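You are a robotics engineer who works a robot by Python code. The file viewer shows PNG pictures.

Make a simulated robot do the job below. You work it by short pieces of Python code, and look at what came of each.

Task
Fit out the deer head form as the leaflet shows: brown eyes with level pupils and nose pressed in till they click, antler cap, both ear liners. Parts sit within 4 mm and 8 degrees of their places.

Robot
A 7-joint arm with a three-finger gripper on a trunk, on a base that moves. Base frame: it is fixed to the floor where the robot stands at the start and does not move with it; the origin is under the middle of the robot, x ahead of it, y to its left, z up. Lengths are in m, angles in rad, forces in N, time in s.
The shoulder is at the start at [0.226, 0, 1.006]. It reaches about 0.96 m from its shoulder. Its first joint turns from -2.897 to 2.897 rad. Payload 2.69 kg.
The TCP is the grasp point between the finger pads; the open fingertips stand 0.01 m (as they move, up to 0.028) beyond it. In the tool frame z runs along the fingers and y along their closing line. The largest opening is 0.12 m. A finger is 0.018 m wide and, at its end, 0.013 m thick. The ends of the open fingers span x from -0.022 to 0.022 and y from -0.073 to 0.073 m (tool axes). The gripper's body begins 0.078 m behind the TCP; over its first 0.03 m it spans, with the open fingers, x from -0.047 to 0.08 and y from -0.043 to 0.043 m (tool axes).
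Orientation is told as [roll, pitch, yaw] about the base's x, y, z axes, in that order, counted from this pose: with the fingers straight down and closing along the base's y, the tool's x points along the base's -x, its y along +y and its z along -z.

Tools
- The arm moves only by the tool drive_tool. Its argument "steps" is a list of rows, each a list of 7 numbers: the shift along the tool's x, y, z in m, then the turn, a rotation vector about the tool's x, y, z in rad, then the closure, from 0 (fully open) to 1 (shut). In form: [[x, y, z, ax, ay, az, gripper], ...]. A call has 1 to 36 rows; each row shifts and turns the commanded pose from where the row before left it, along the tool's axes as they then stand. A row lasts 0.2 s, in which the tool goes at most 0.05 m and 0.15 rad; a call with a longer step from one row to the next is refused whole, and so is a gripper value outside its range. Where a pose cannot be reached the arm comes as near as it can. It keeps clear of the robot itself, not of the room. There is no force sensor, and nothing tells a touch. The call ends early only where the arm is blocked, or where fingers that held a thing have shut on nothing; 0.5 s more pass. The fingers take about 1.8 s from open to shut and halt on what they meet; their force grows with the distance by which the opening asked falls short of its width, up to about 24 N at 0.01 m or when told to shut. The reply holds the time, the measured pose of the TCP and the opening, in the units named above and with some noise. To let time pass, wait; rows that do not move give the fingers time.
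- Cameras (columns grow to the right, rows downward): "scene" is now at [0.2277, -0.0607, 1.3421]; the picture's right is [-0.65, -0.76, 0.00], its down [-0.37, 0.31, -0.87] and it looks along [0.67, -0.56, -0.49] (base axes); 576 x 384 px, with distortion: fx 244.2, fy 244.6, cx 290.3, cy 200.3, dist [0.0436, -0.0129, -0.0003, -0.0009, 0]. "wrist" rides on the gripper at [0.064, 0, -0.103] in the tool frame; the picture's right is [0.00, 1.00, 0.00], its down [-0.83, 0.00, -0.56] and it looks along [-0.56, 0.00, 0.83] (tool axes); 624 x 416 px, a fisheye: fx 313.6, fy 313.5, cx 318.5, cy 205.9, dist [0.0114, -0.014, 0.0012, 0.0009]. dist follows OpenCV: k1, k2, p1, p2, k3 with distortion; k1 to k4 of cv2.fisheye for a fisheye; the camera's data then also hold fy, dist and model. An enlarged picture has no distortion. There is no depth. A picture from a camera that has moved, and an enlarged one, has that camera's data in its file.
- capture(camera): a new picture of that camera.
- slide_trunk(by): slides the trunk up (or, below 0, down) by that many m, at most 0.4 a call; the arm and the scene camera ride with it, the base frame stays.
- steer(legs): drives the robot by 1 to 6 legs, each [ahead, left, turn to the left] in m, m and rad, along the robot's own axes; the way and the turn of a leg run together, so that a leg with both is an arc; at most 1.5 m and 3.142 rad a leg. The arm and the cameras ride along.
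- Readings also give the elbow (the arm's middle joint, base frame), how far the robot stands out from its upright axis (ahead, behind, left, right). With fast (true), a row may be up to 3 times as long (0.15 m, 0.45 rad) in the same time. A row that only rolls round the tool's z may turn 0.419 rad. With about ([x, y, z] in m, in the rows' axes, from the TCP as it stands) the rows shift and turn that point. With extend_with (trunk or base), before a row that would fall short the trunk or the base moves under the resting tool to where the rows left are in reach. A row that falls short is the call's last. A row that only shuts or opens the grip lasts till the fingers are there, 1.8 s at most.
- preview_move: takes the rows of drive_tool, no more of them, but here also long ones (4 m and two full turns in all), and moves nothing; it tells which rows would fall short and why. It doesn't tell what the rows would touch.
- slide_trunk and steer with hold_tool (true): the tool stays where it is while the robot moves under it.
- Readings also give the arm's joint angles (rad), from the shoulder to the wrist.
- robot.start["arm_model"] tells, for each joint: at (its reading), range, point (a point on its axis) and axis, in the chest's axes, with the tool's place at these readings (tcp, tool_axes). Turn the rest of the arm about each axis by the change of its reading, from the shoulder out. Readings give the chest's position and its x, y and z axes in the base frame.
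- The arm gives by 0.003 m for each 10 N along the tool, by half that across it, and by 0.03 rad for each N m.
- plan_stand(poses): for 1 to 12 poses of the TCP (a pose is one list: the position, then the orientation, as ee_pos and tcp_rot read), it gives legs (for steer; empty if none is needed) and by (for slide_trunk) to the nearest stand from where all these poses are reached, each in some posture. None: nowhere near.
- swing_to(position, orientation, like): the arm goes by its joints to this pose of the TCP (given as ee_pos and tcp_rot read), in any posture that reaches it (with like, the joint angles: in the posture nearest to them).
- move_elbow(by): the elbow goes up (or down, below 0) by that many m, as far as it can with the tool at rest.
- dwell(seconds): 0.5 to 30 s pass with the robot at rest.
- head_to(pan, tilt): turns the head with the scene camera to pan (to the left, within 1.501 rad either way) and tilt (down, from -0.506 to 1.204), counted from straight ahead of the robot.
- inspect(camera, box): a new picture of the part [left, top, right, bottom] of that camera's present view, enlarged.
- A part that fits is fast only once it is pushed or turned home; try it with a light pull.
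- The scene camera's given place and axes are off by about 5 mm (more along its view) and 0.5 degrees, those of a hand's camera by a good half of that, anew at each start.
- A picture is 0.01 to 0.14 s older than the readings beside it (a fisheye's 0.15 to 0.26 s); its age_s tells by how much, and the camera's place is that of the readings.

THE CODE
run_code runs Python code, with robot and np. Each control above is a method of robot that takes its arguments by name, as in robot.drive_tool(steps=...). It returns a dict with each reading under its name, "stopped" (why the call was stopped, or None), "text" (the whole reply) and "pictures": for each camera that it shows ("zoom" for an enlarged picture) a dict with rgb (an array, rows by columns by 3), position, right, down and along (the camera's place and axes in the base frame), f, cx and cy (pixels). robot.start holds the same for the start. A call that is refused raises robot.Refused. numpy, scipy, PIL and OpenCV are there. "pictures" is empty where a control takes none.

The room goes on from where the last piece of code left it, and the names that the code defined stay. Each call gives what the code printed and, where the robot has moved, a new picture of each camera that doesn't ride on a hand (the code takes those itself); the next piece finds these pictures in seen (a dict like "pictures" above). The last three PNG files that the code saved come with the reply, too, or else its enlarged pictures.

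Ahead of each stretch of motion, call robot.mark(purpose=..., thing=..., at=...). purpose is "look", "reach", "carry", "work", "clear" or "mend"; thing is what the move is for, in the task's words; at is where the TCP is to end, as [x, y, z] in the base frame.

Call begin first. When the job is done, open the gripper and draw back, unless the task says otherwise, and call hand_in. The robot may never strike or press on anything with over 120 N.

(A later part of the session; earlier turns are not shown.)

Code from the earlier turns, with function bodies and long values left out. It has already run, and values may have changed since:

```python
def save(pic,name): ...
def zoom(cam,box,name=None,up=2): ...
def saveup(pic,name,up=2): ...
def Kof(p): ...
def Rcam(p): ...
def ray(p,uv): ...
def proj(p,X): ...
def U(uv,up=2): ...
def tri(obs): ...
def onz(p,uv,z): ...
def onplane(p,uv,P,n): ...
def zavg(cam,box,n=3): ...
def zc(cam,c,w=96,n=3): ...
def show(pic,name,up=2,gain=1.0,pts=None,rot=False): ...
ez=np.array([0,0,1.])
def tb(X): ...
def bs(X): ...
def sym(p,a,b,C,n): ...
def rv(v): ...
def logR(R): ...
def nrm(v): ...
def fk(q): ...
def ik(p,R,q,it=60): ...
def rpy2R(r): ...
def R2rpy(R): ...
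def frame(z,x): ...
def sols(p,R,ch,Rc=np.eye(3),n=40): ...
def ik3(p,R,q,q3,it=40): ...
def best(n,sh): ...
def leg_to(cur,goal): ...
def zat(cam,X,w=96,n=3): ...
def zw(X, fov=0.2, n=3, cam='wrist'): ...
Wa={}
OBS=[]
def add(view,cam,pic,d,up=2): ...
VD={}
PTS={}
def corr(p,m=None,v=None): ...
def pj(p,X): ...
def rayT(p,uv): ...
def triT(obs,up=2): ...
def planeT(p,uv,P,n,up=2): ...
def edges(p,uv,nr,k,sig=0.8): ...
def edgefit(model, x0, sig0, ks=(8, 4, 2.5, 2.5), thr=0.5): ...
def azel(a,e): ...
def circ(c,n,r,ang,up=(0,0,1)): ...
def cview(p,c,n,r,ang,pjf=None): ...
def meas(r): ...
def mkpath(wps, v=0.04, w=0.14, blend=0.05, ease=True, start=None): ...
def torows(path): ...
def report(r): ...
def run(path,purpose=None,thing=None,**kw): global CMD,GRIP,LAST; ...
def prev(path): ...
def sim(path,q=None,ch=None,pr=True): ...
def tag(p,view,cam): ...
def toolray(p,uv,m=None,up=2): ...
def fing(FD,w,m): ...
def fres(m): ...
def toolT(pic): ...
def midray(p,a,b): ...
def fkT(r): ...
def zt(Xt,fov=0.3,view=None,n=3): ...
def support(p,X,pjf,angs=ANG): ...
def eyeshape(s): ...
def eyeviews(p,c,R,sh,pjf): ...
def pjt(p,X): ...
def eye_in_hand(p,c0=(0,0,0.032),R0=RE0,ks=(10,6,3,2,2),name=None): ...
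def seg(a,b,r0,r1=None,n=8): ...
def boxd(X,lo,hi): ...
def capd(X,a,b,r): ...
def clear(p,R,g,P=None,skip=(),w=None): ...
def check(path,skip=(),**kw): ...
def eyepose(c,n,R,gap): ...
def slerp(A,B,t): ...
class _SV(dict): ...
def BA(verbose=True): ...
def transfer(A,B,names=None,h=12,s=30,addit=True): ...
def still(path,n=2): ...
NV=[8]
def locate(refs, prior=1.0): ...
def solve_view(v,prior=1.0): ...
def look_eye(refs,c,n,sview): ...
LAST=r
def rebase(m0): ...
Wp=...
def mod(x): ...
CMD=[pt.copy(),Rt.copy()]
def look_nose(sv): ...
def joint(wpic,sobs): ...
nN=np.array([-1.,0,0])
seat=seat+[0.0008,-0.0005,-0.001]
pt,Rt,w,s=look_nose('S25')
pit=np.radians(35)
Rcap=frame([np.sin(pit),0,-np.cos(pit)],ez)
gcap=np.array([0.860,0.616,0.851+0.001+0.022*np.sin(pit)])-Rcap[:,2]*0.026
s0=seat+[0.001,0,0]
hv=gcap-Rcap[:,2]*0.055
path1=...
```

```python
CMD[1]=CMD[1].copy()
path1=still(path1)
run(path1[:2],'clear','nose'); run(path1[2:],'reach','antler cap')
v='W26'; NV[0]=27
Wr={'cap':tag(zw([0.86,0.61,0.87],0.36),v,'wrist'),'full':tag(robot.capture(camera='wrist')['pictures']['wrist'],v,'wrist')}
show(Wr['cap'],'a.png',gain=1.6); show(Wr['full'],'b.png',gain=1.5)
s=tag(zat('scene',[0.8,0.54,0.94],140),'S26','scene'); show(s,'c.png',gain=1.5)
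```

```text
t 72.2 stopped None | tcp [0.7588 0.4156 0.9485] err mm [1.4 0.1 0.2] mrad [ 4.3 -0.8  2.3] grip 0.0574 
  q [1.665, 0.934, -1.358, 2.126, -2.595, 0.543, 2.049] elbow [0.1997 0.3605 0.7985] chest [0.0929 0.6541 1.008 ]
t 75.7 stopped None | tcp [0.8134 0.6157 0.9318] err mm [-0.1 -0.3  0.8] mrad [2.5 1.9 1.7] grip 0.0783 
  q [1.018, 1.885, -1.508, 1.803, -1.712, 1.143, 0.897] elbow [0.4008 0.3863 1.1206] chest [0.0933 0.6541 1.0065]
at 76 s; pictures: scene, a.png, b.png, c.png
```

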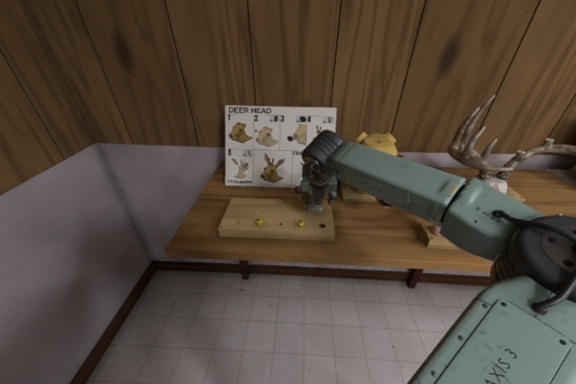

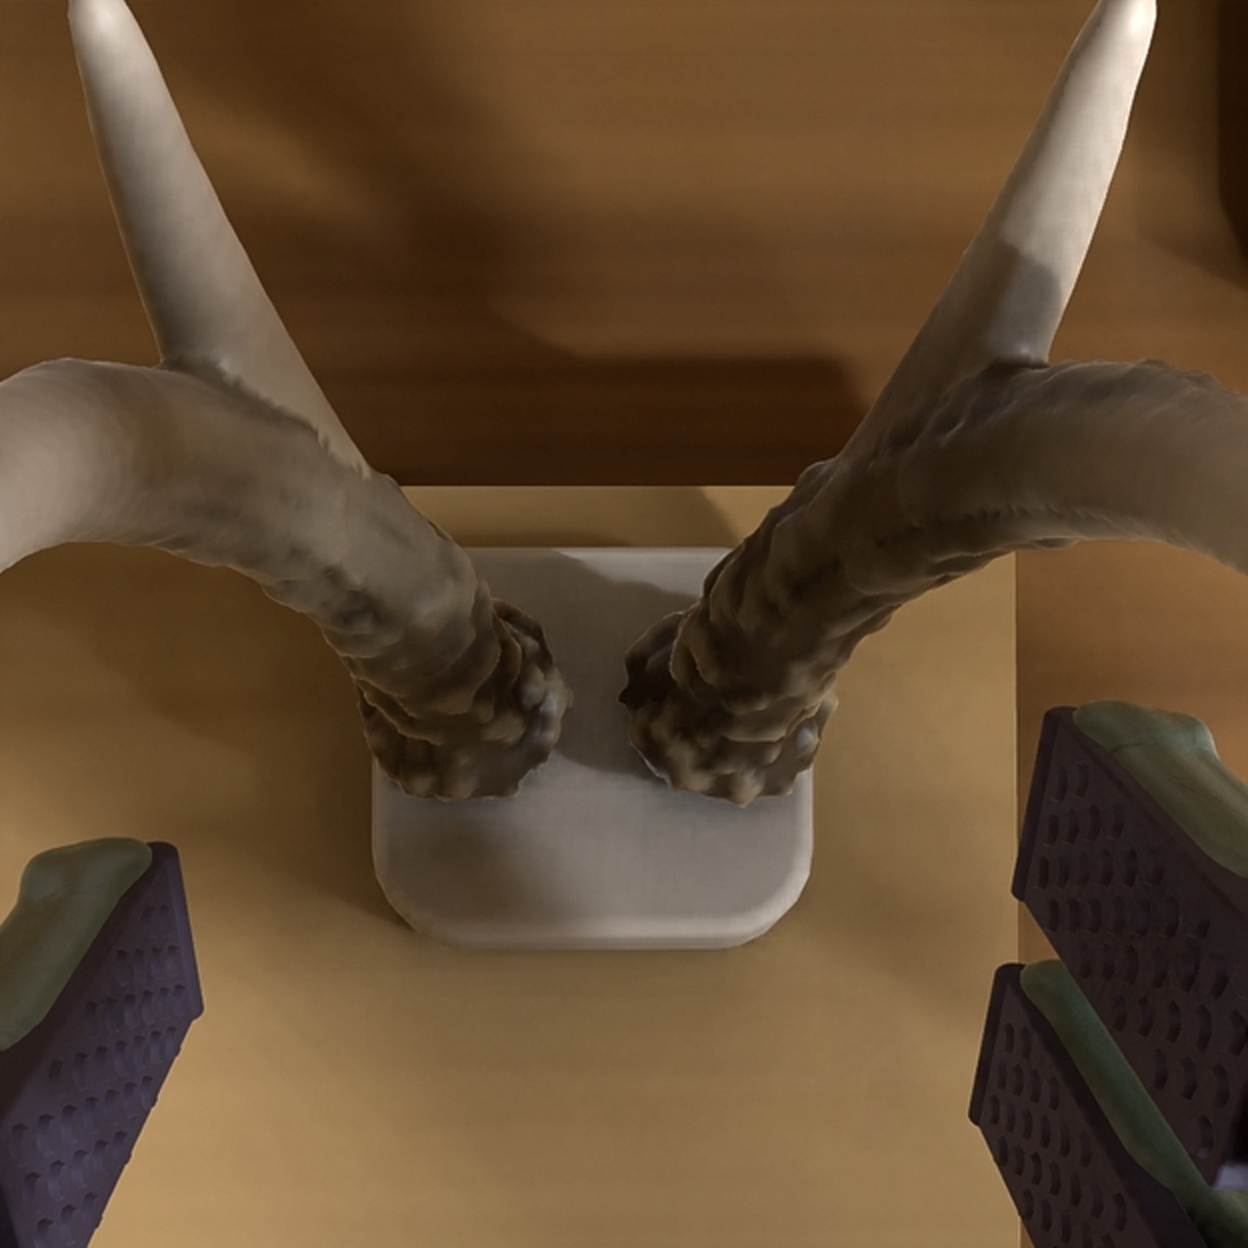

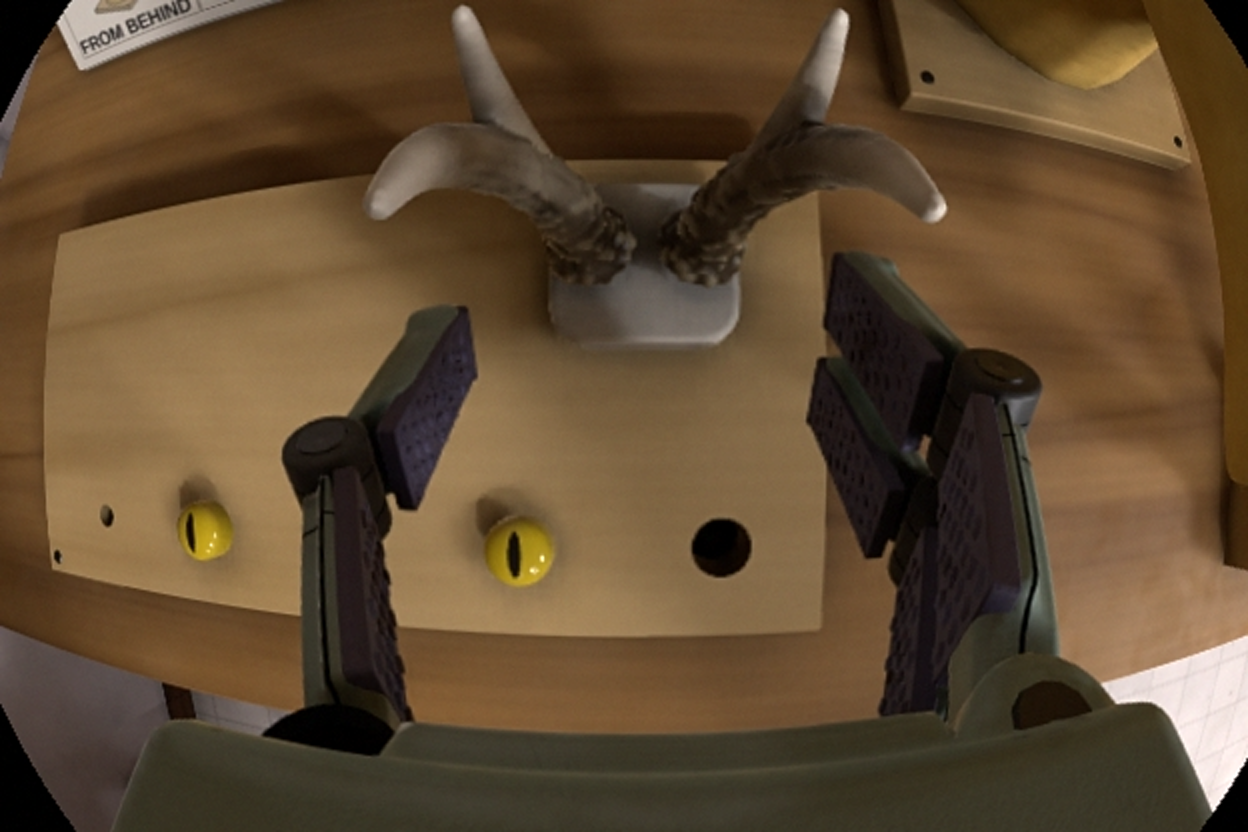

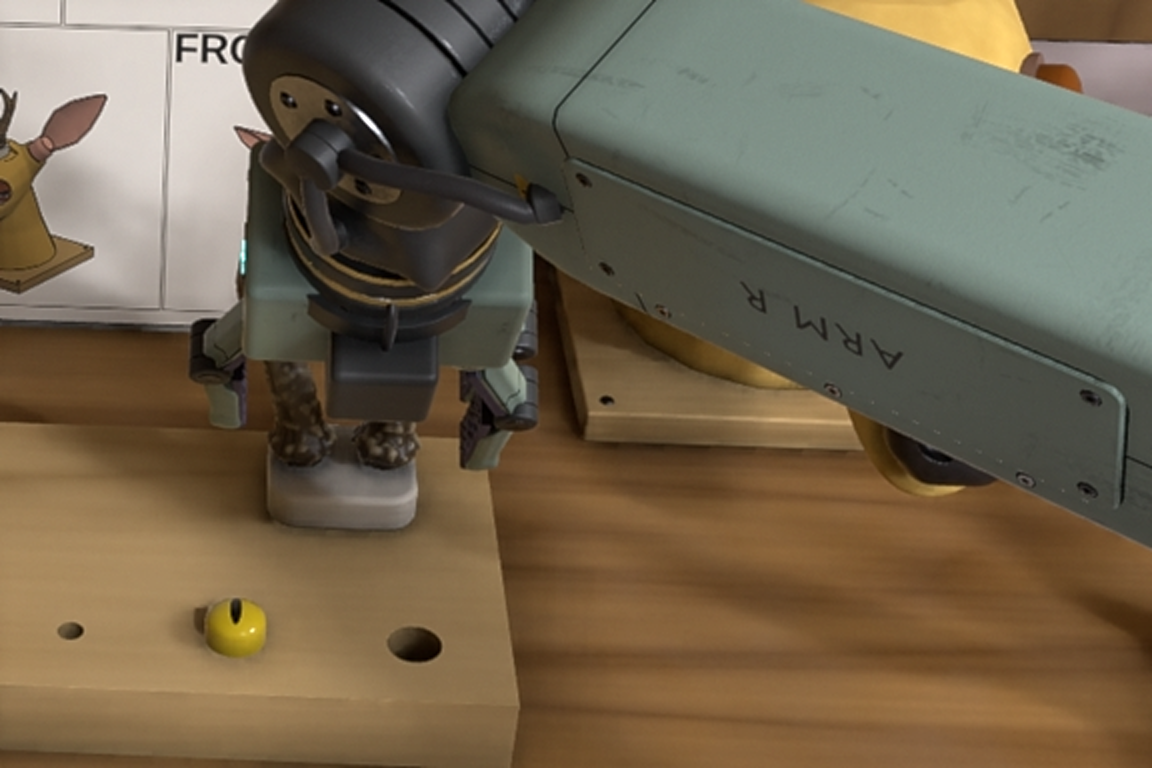

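```python
Wr['front']=tag(zw([0.765,0.605,0.851],0.36),v,'wrist'); Wr['board']=tag(zw([0.953,0.43,0.835],0.25),v,'wrist'); Wr['wide']=tag(zw([0.86,0.616,0.93],0.55),v,'wrist')
show(Wr['front'],'a.png',gain=1.6); show(Wr['board'],'b.png',gain=1.6); show(Wr['wide'],'c.png',gain=1.6,pts=pj(Wr['wide'],[PTS[k] for k in ('antL','antR','antLb','antRb')]))
```

```text
at 76 s; pictures: a.png, b.png, c.png
```

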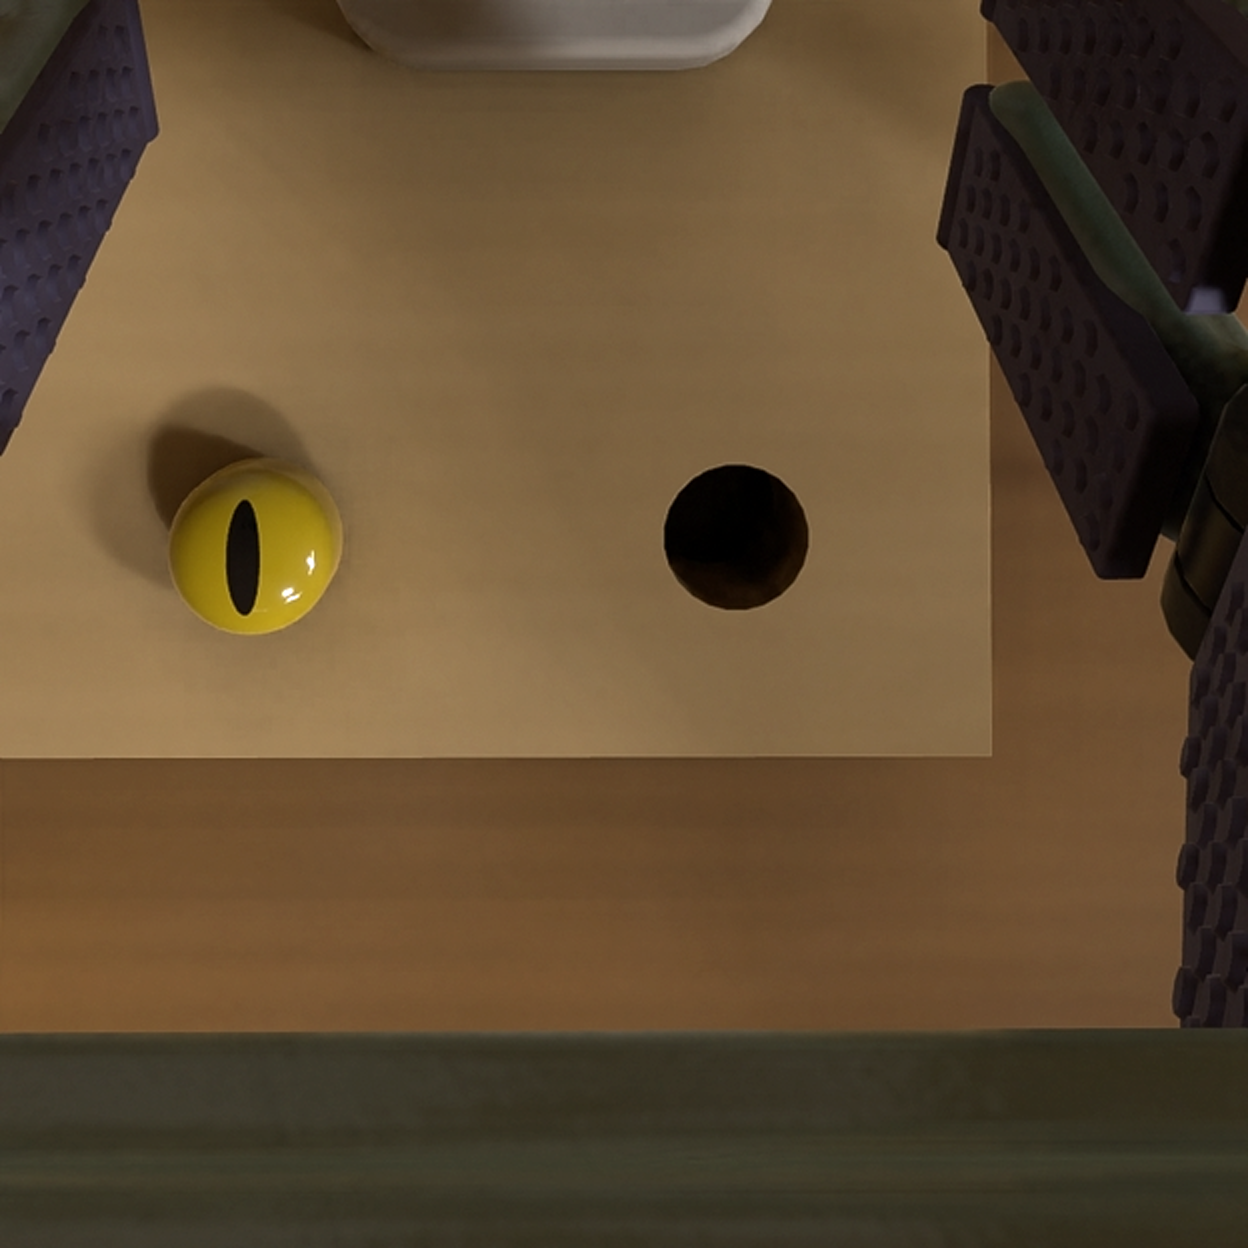

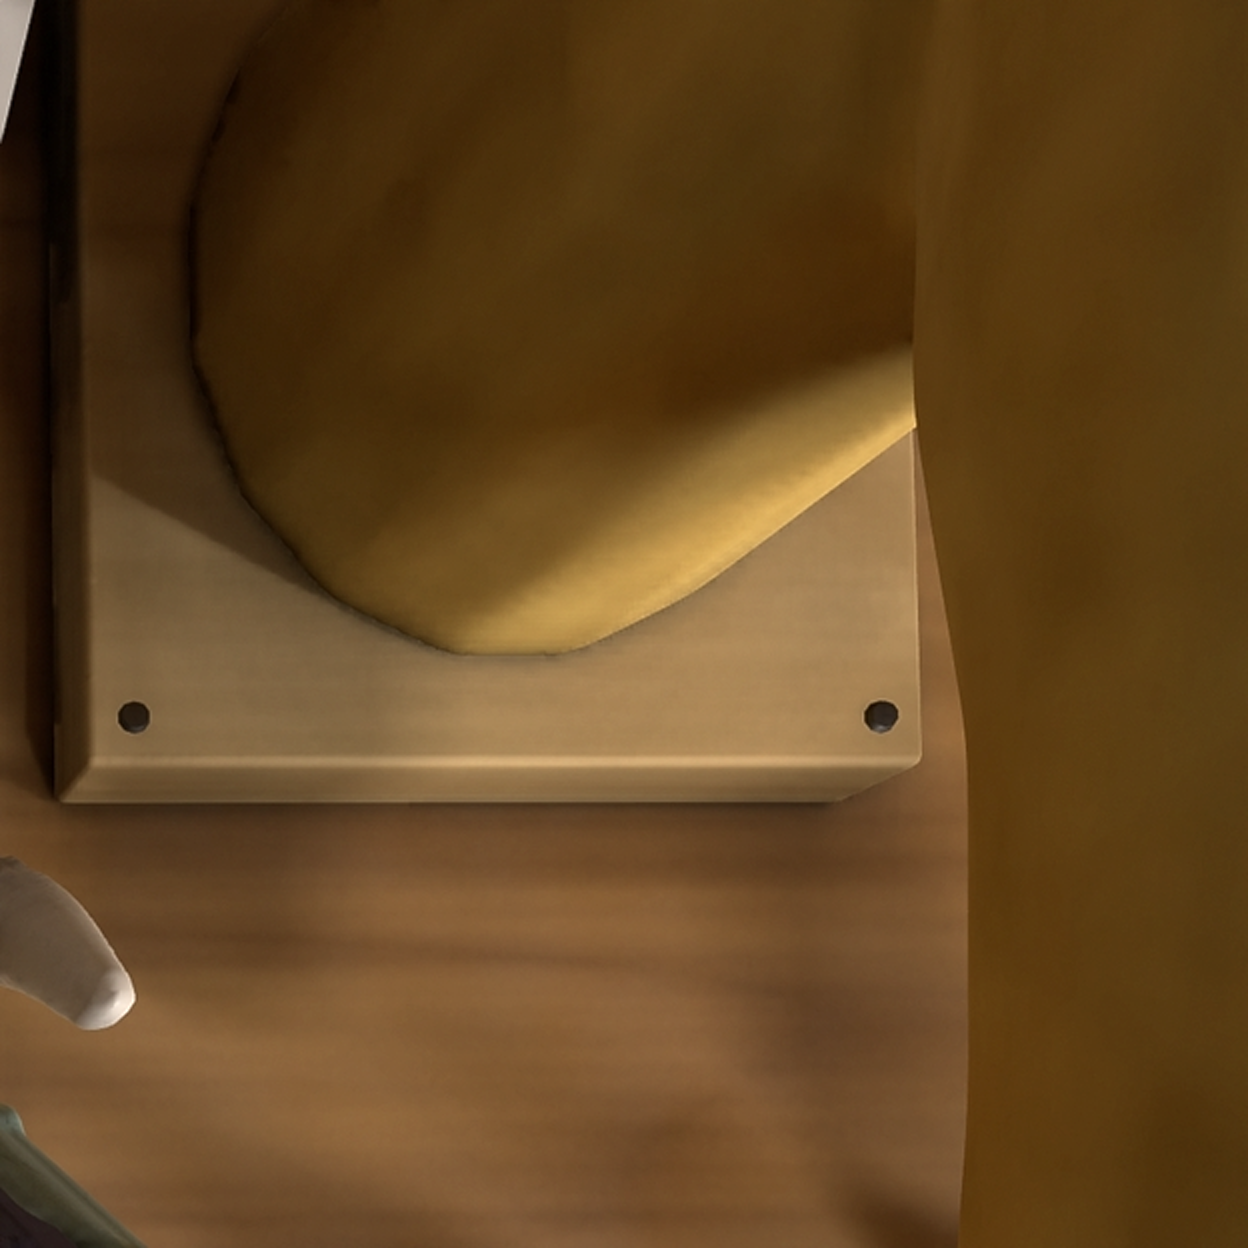

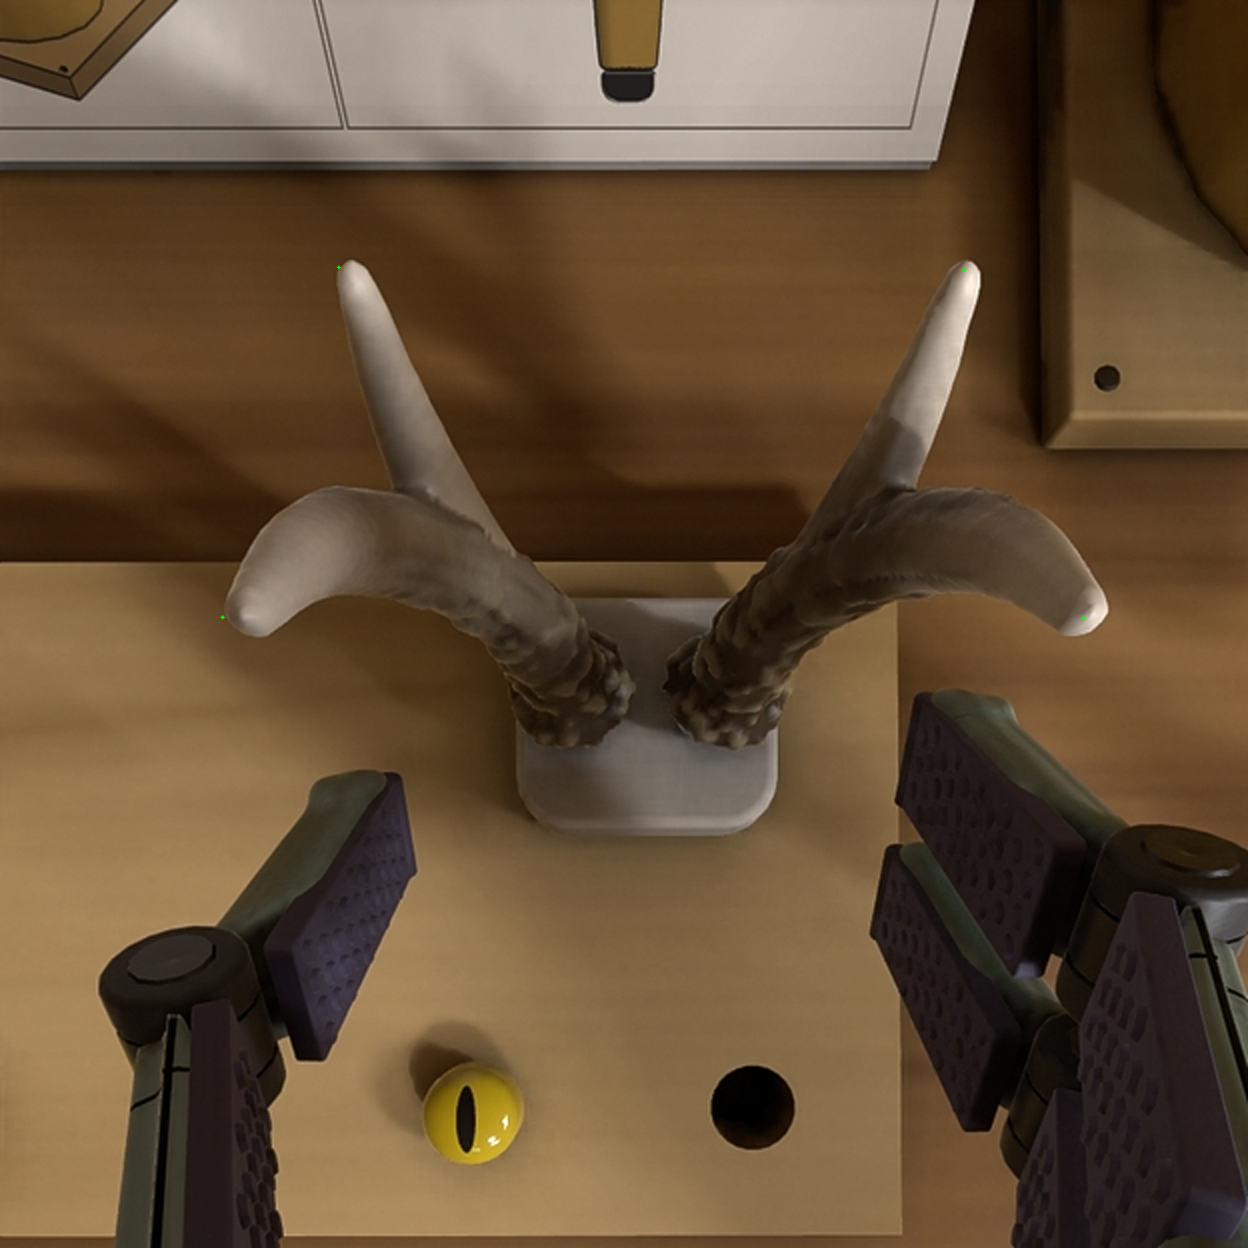

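```python
add(v,'wrist',Wr['front'],dict(trayC4=(992,756),holeN=(736.5,537),y2a=(245,615),y2b=(245,499)))
add(v,'wrist',Wr['board'],dict(hFL=(133.5,717.5),hFR=(881,716.5)))
add('W20','wrist',Wp['hole'],dict(holeN=(656,757.5)))
add(v,'wrist',Wr['full'],dict(trayS1=(58,556),trayC3=(59,235)))
BA(['trayC4','holeN','antL','antR'])
pt,Rt=toolT(Wr['cap']); T26=(pt,Rt); print(pt,logR(Rt@Rcap.T),VD[v])
for uv in [(373,820),(813,820),(600,547)]: print(planeT(Wr['cap'],uv,[0,0,0.864],ez))
print(planeT(Wr['cap'],(600,949),[0,0,0.852],ez))
CMD=[pt.copy(),slerp(Rt,meas(LAST)[1],0.5)]
pit=np.radians(33); Rcap=frame([np.sin(pit),0,-np.cos(pit)],ez)
gcap=np.array([0.859,0.616,0.851+0.0005+0.022*np.sin(pit)])-Rcap[:,2]*0.0258
run(still(mkpath([(gcap-Rcap[:,2]*0.025,Rcap,0.38),(gcap,Rcap,0.43)],v=0.018,blend=0.01)),'reach','antler cap')
REF_C=[(Wr['front'],[0.77,0.605,0.851],0.42),(Wr['board'],[0.953,0.43,0.835],0.25)]
pics=locate(REF_C); v=pics[0]['view']; T27=toolT(pics[0]); print(T27[0],gcap,logR(T27[1]@Rcap.T))
Ws={'cap':zt([0,0,0.025],0.42,v),'wide':zt([0,0,0.025],0.64,v)}
show(Ws['cap'],'a.png',gain=1.8); show(Ws['wide'],'b.png',gain=1.8)
```

```text
cost 157.7 dof 384 scene [ 0.0011 -0.0026 -0.003   0.001  -0.0004 -0.0049] wrist [-0.0026 -0.0018  0.0022 -0.0042  0.0026  0.0054] sd [0.0002 0.0003 0.0004 0.0008 0.0007 0.0009]
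worst [('S0', 'LE4', 0.94), ('S1', 'hFR', 0.64), ('S14', 'RE4', 0.61), ('W0', 'trayS2', 0.61), ('S13', 'trayC4', 0.59)]
antL [0.8356 0.6517 0.9803] [0.0004 0.0003 0.0004]
antR [0.8356 0.5791 0.9802] [0.0003 0.0003 0.0004]
trayC4 [0.7379 0.5558 0.8515] [0.0003 0.0003 0.0005]
holeN [0.7678 0.5906 0.8514] [0.0003 0.0003 0.0008]
[0.8135 0.6161 0.9328] [0.0007 0.001  0.0041] [-0.0013  0.0001 -0.0005  0.0008 -0.0006  0.0006]
[0.8478 0.6446 0.864 ]
[0.8477 0.5866 0.864 ]
[0.884  0.6147 0.864 ]
[0.8321 0.6145 0.852 ]
t 77.2 stopped None | tcp [0.8466 0.6164 0.8854] err mm [1.6 0.4 0.3] mrad [ 0.8 -3.  -8.4] grip 0.0691 
  q [0.927, 1.82, -1.599, 1.689, -1.761, 1.114, 0.878] elbow [0.4317 0.395  1.0954] chest [0.0931 0.654  1.0066]
transferred ['y2b']
transferred ['hFR']
W27 n 2 rms px 0.06 dv [-0.0007  0.0002  0.0011 -0.0004 -0.0013  0.0003]
[0.8453 0.616  0.8855] [0.8449 0.616  0.8851] [-0.0028 -0.0046 -0.0049]
at 77 s; pictures: scene, a.png, b.png
```

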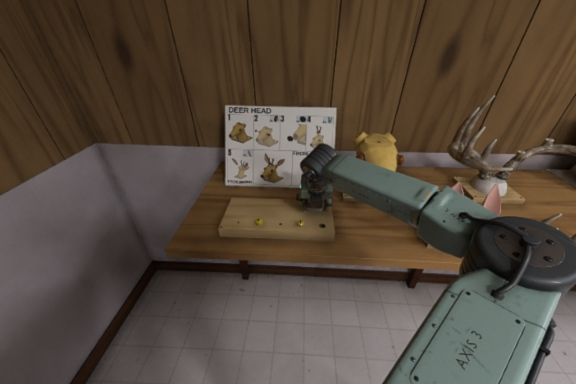

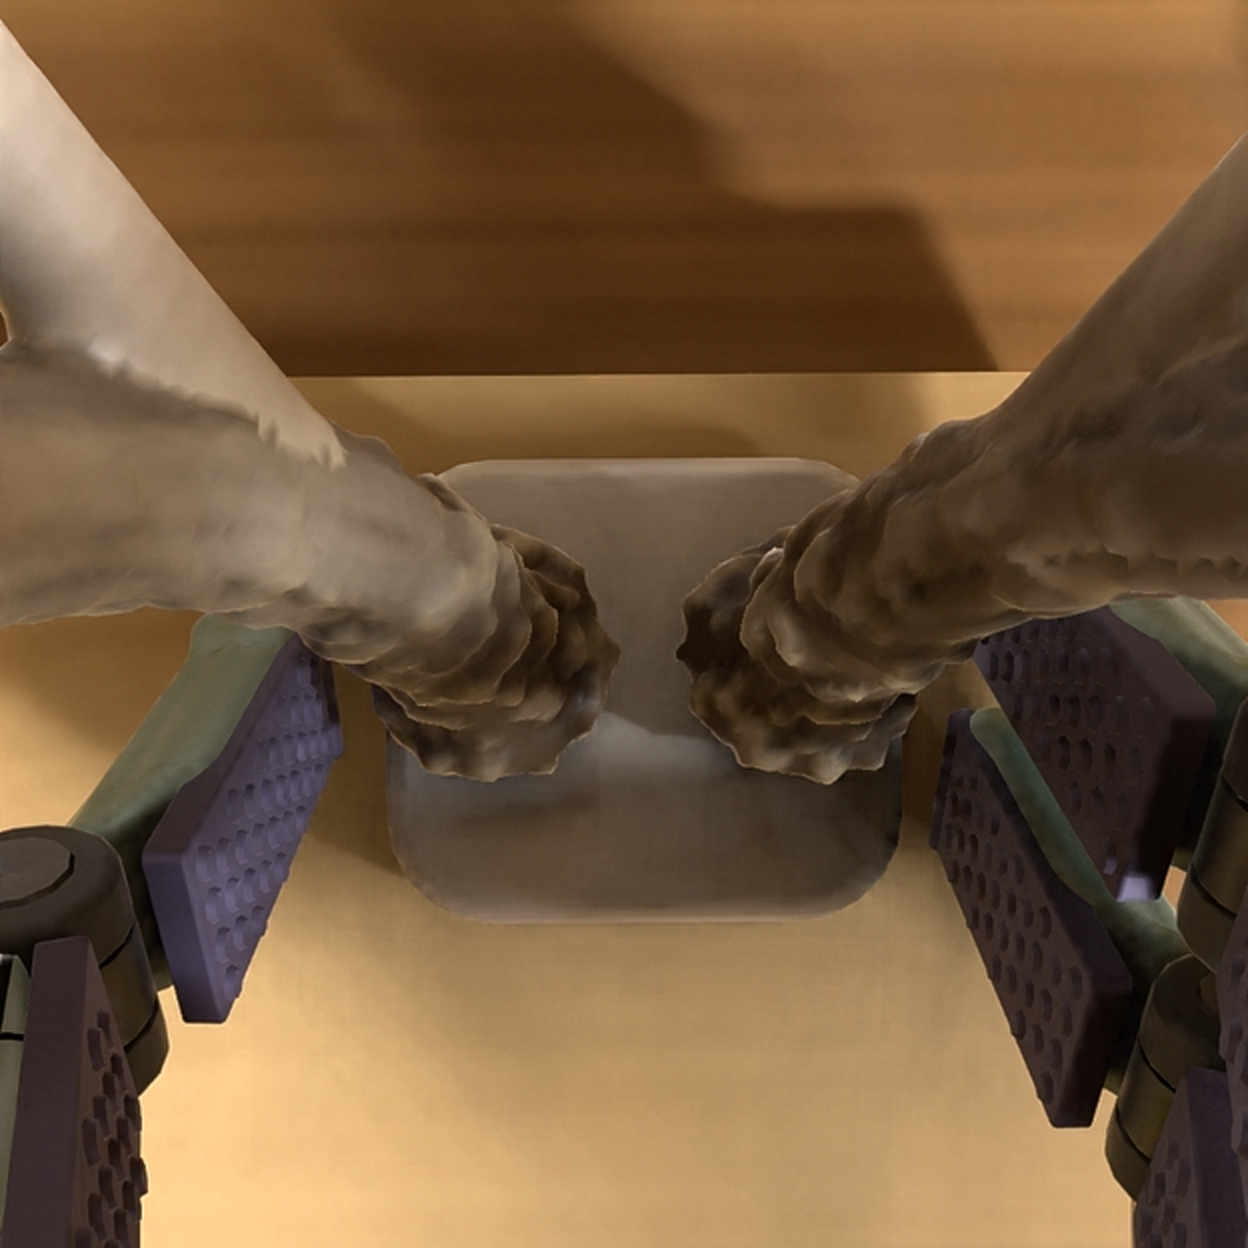

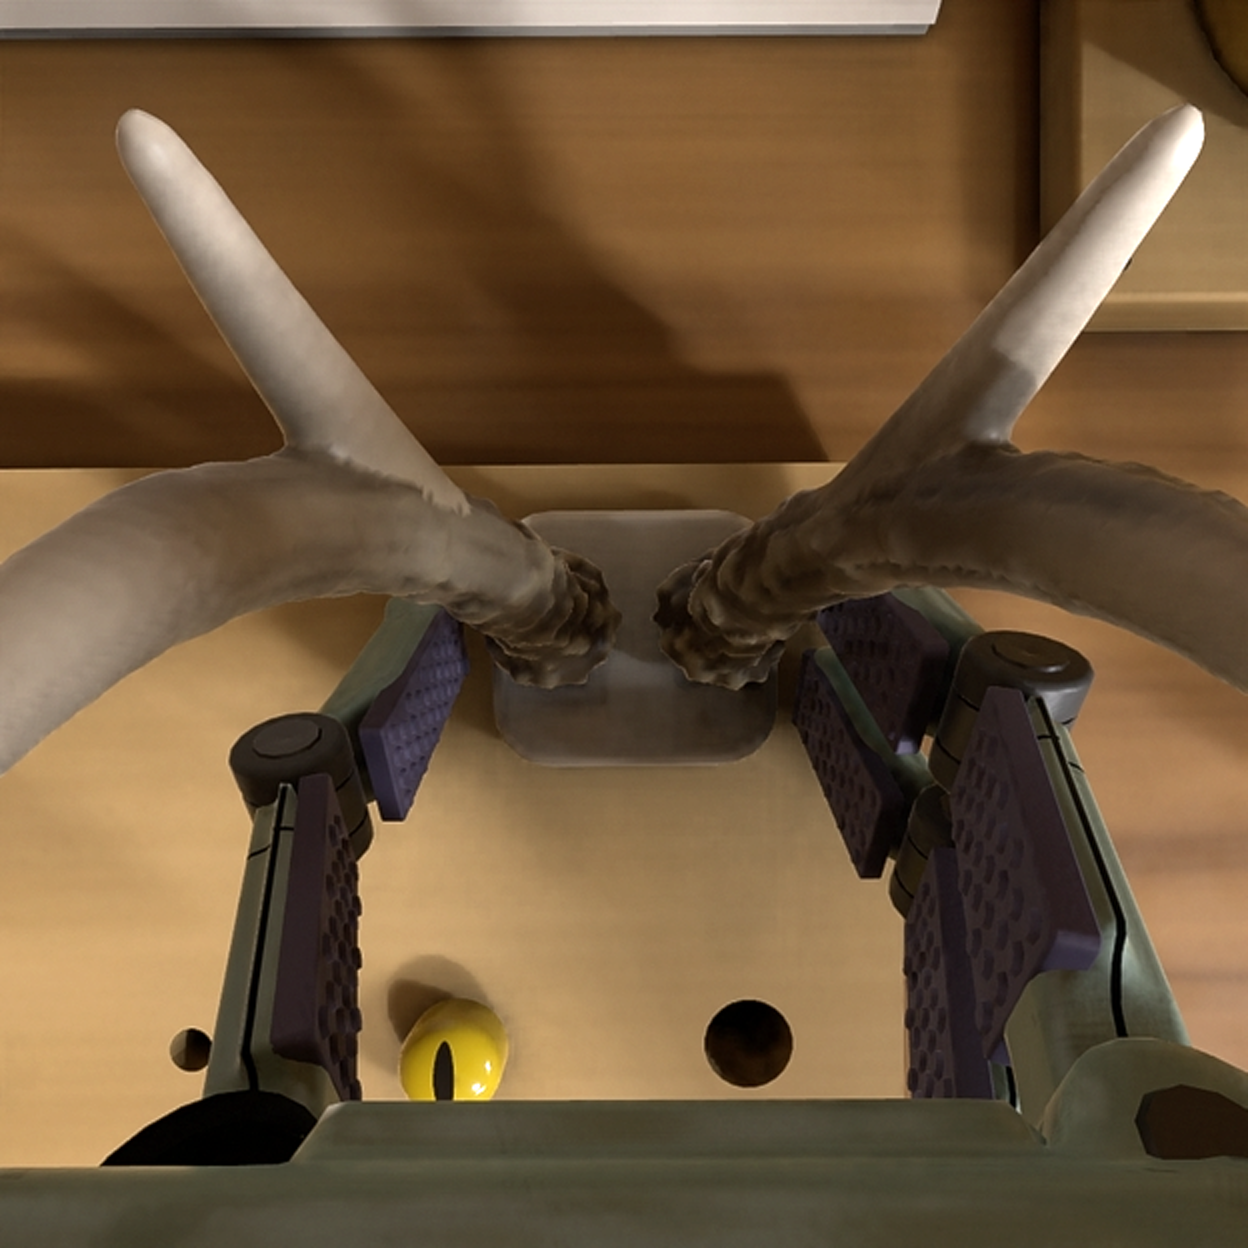

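```python
add(v,'wrist',Ws['wide'],dict(holeN=(748.5,1043)))
Ws['full']=tag(robot.capture(camera='wrist')['pictures']['wrist'],v,'wrist'); transfer(Wr['full'],Ws['full'],h=6,s=8)
solve_view(v); T27=toolT(Ws['cap']); print(T27[0],logR(T27[1]@Rcap.T))
run([(CMD[0],CMD[1],1.0)],'reach','antler cap')
v='W28'; NV[0]=29
Wt={'cap':zt([0,0,0.025],0.42,v),'wide':zt([0,0,0.025],0.64,v)}
show(Wt['cap'],'a.png',gain=1.8); show(Wt['wide'],'b.png',gain=1.8)
```

```text
transferred []
W27 n 3 rms px 0.23 dv [-0.0005  0.      0.0009 -0.0009 -0.0018  0.0004]
[0.8453 0.6159 0.8856] [-0.0023 -0.0041 -0.005 ]
t 78.4 stopped None | tcp [0.8453 0.6165 0.8879] err mm [0.4 0.5 2.8] mrad [-6.7 -6.  -4.3] grip 0.0583 
  q [0.927, 1.822, -1.599, 1.689, -1.761, 1.114, 0.869] elbow [0.43   0.395  1.0954] chest [0.0929 0.6541 1.0066]
at 78 s; pictures: scene, a.png, b.png
```

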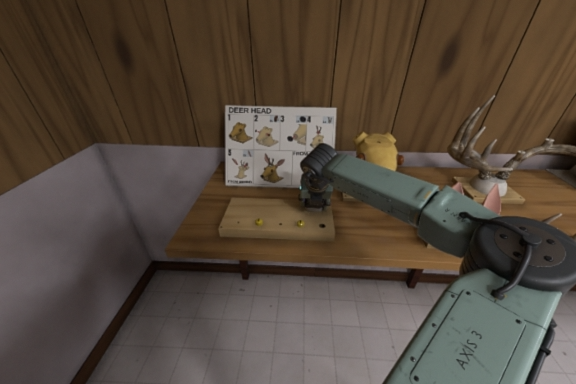

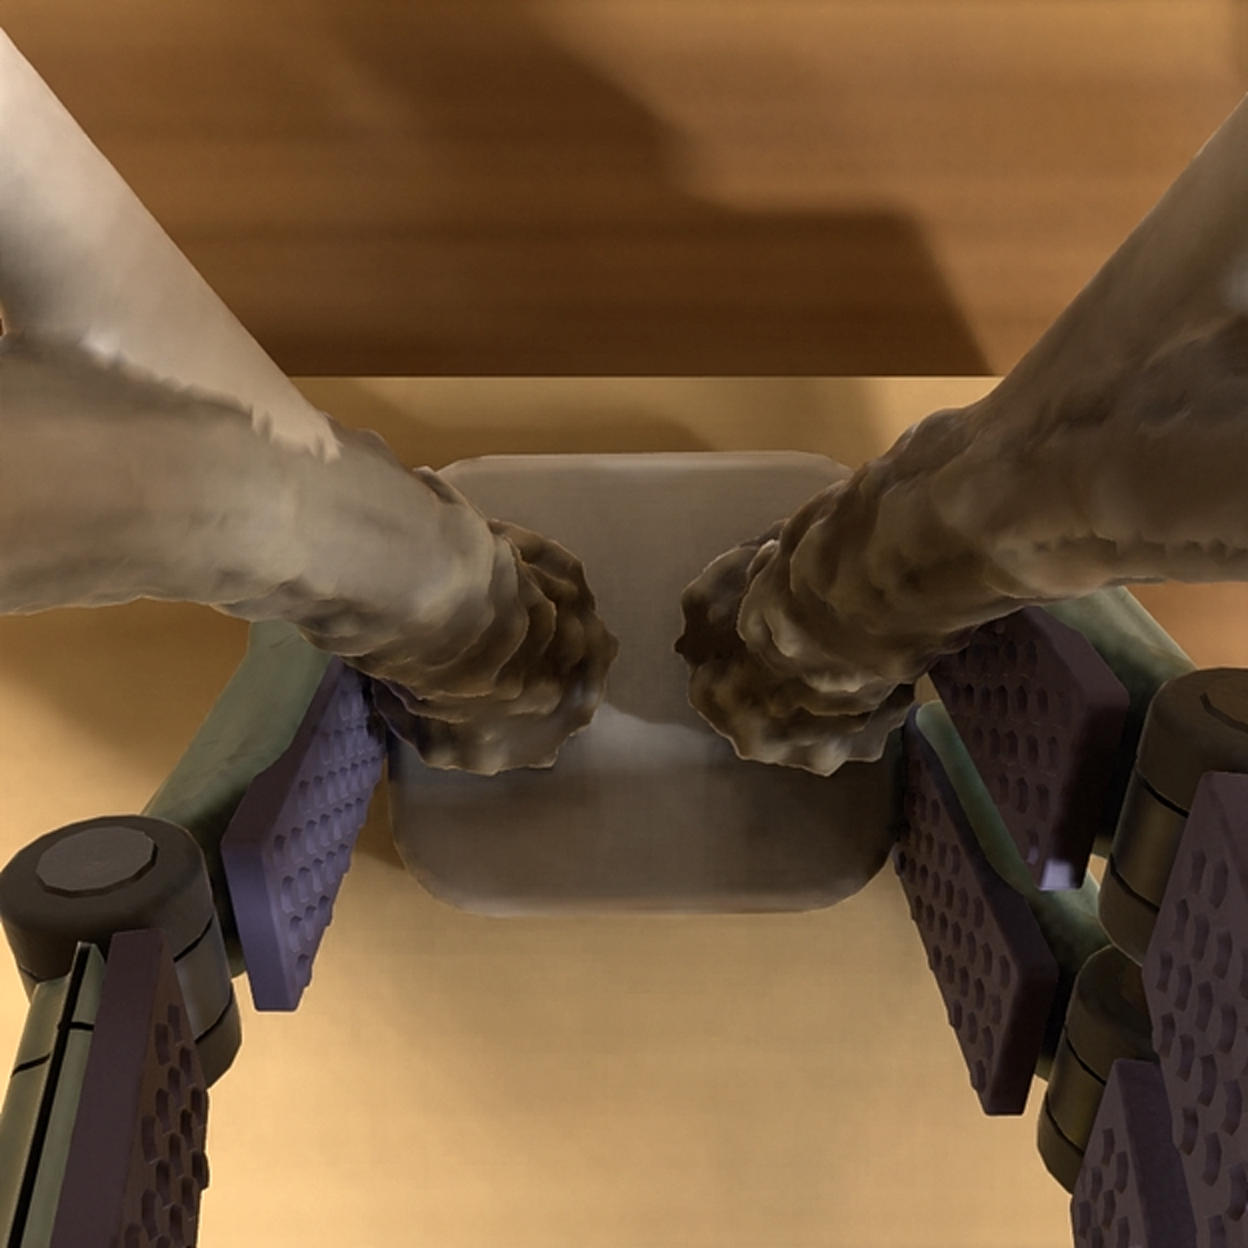

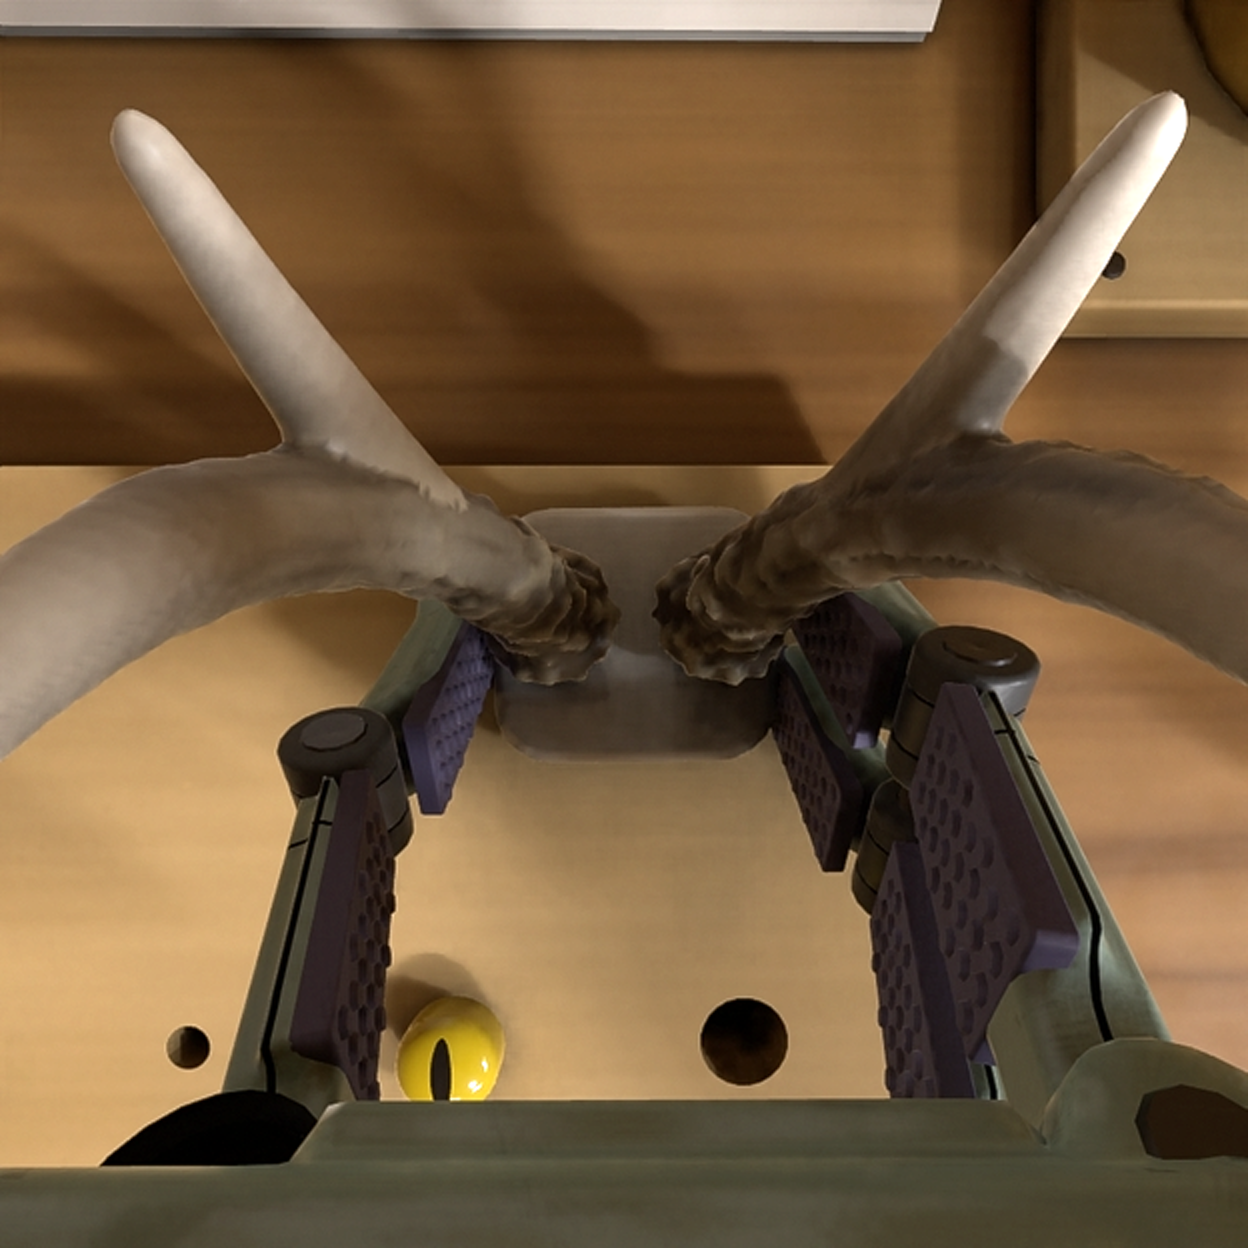

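```python
p0=CMD[0].copy()
run([(p0+[0,0,z],CMD[1],1.0) for z in (0.005,0.012,0.022,0.032,0.038)],'carry','antler cap')
v='W29'; NV[0]=30
Wu={'cap':zt([0,0,0.025],0.42,v),'wide':zt([0,0,0.025],0.64,v)}
show(Wu['wide'],'b.png',gain=1.8)
s=tag(zat('scene',[0.858,0.616,0.88],60),'S29','scene'); show(s,'c.png',gain=1.6)
```

```text
t 79.7 stopped None | tcp [0.848  0.6159 0.9226] err mm [ 3.1 -0.1 -0.5] mrad [-3.4 -4.  -4.2] grip 0.0583 
  q [0.925, 1.862, -1.546, 1.66, -1.696, 1.155, 0.831] elbow [0.429  0.4034 1.1087] chest [0.0934 0.654  1.0065]
at 80 s; pictures: scene, b.png, c.png
```

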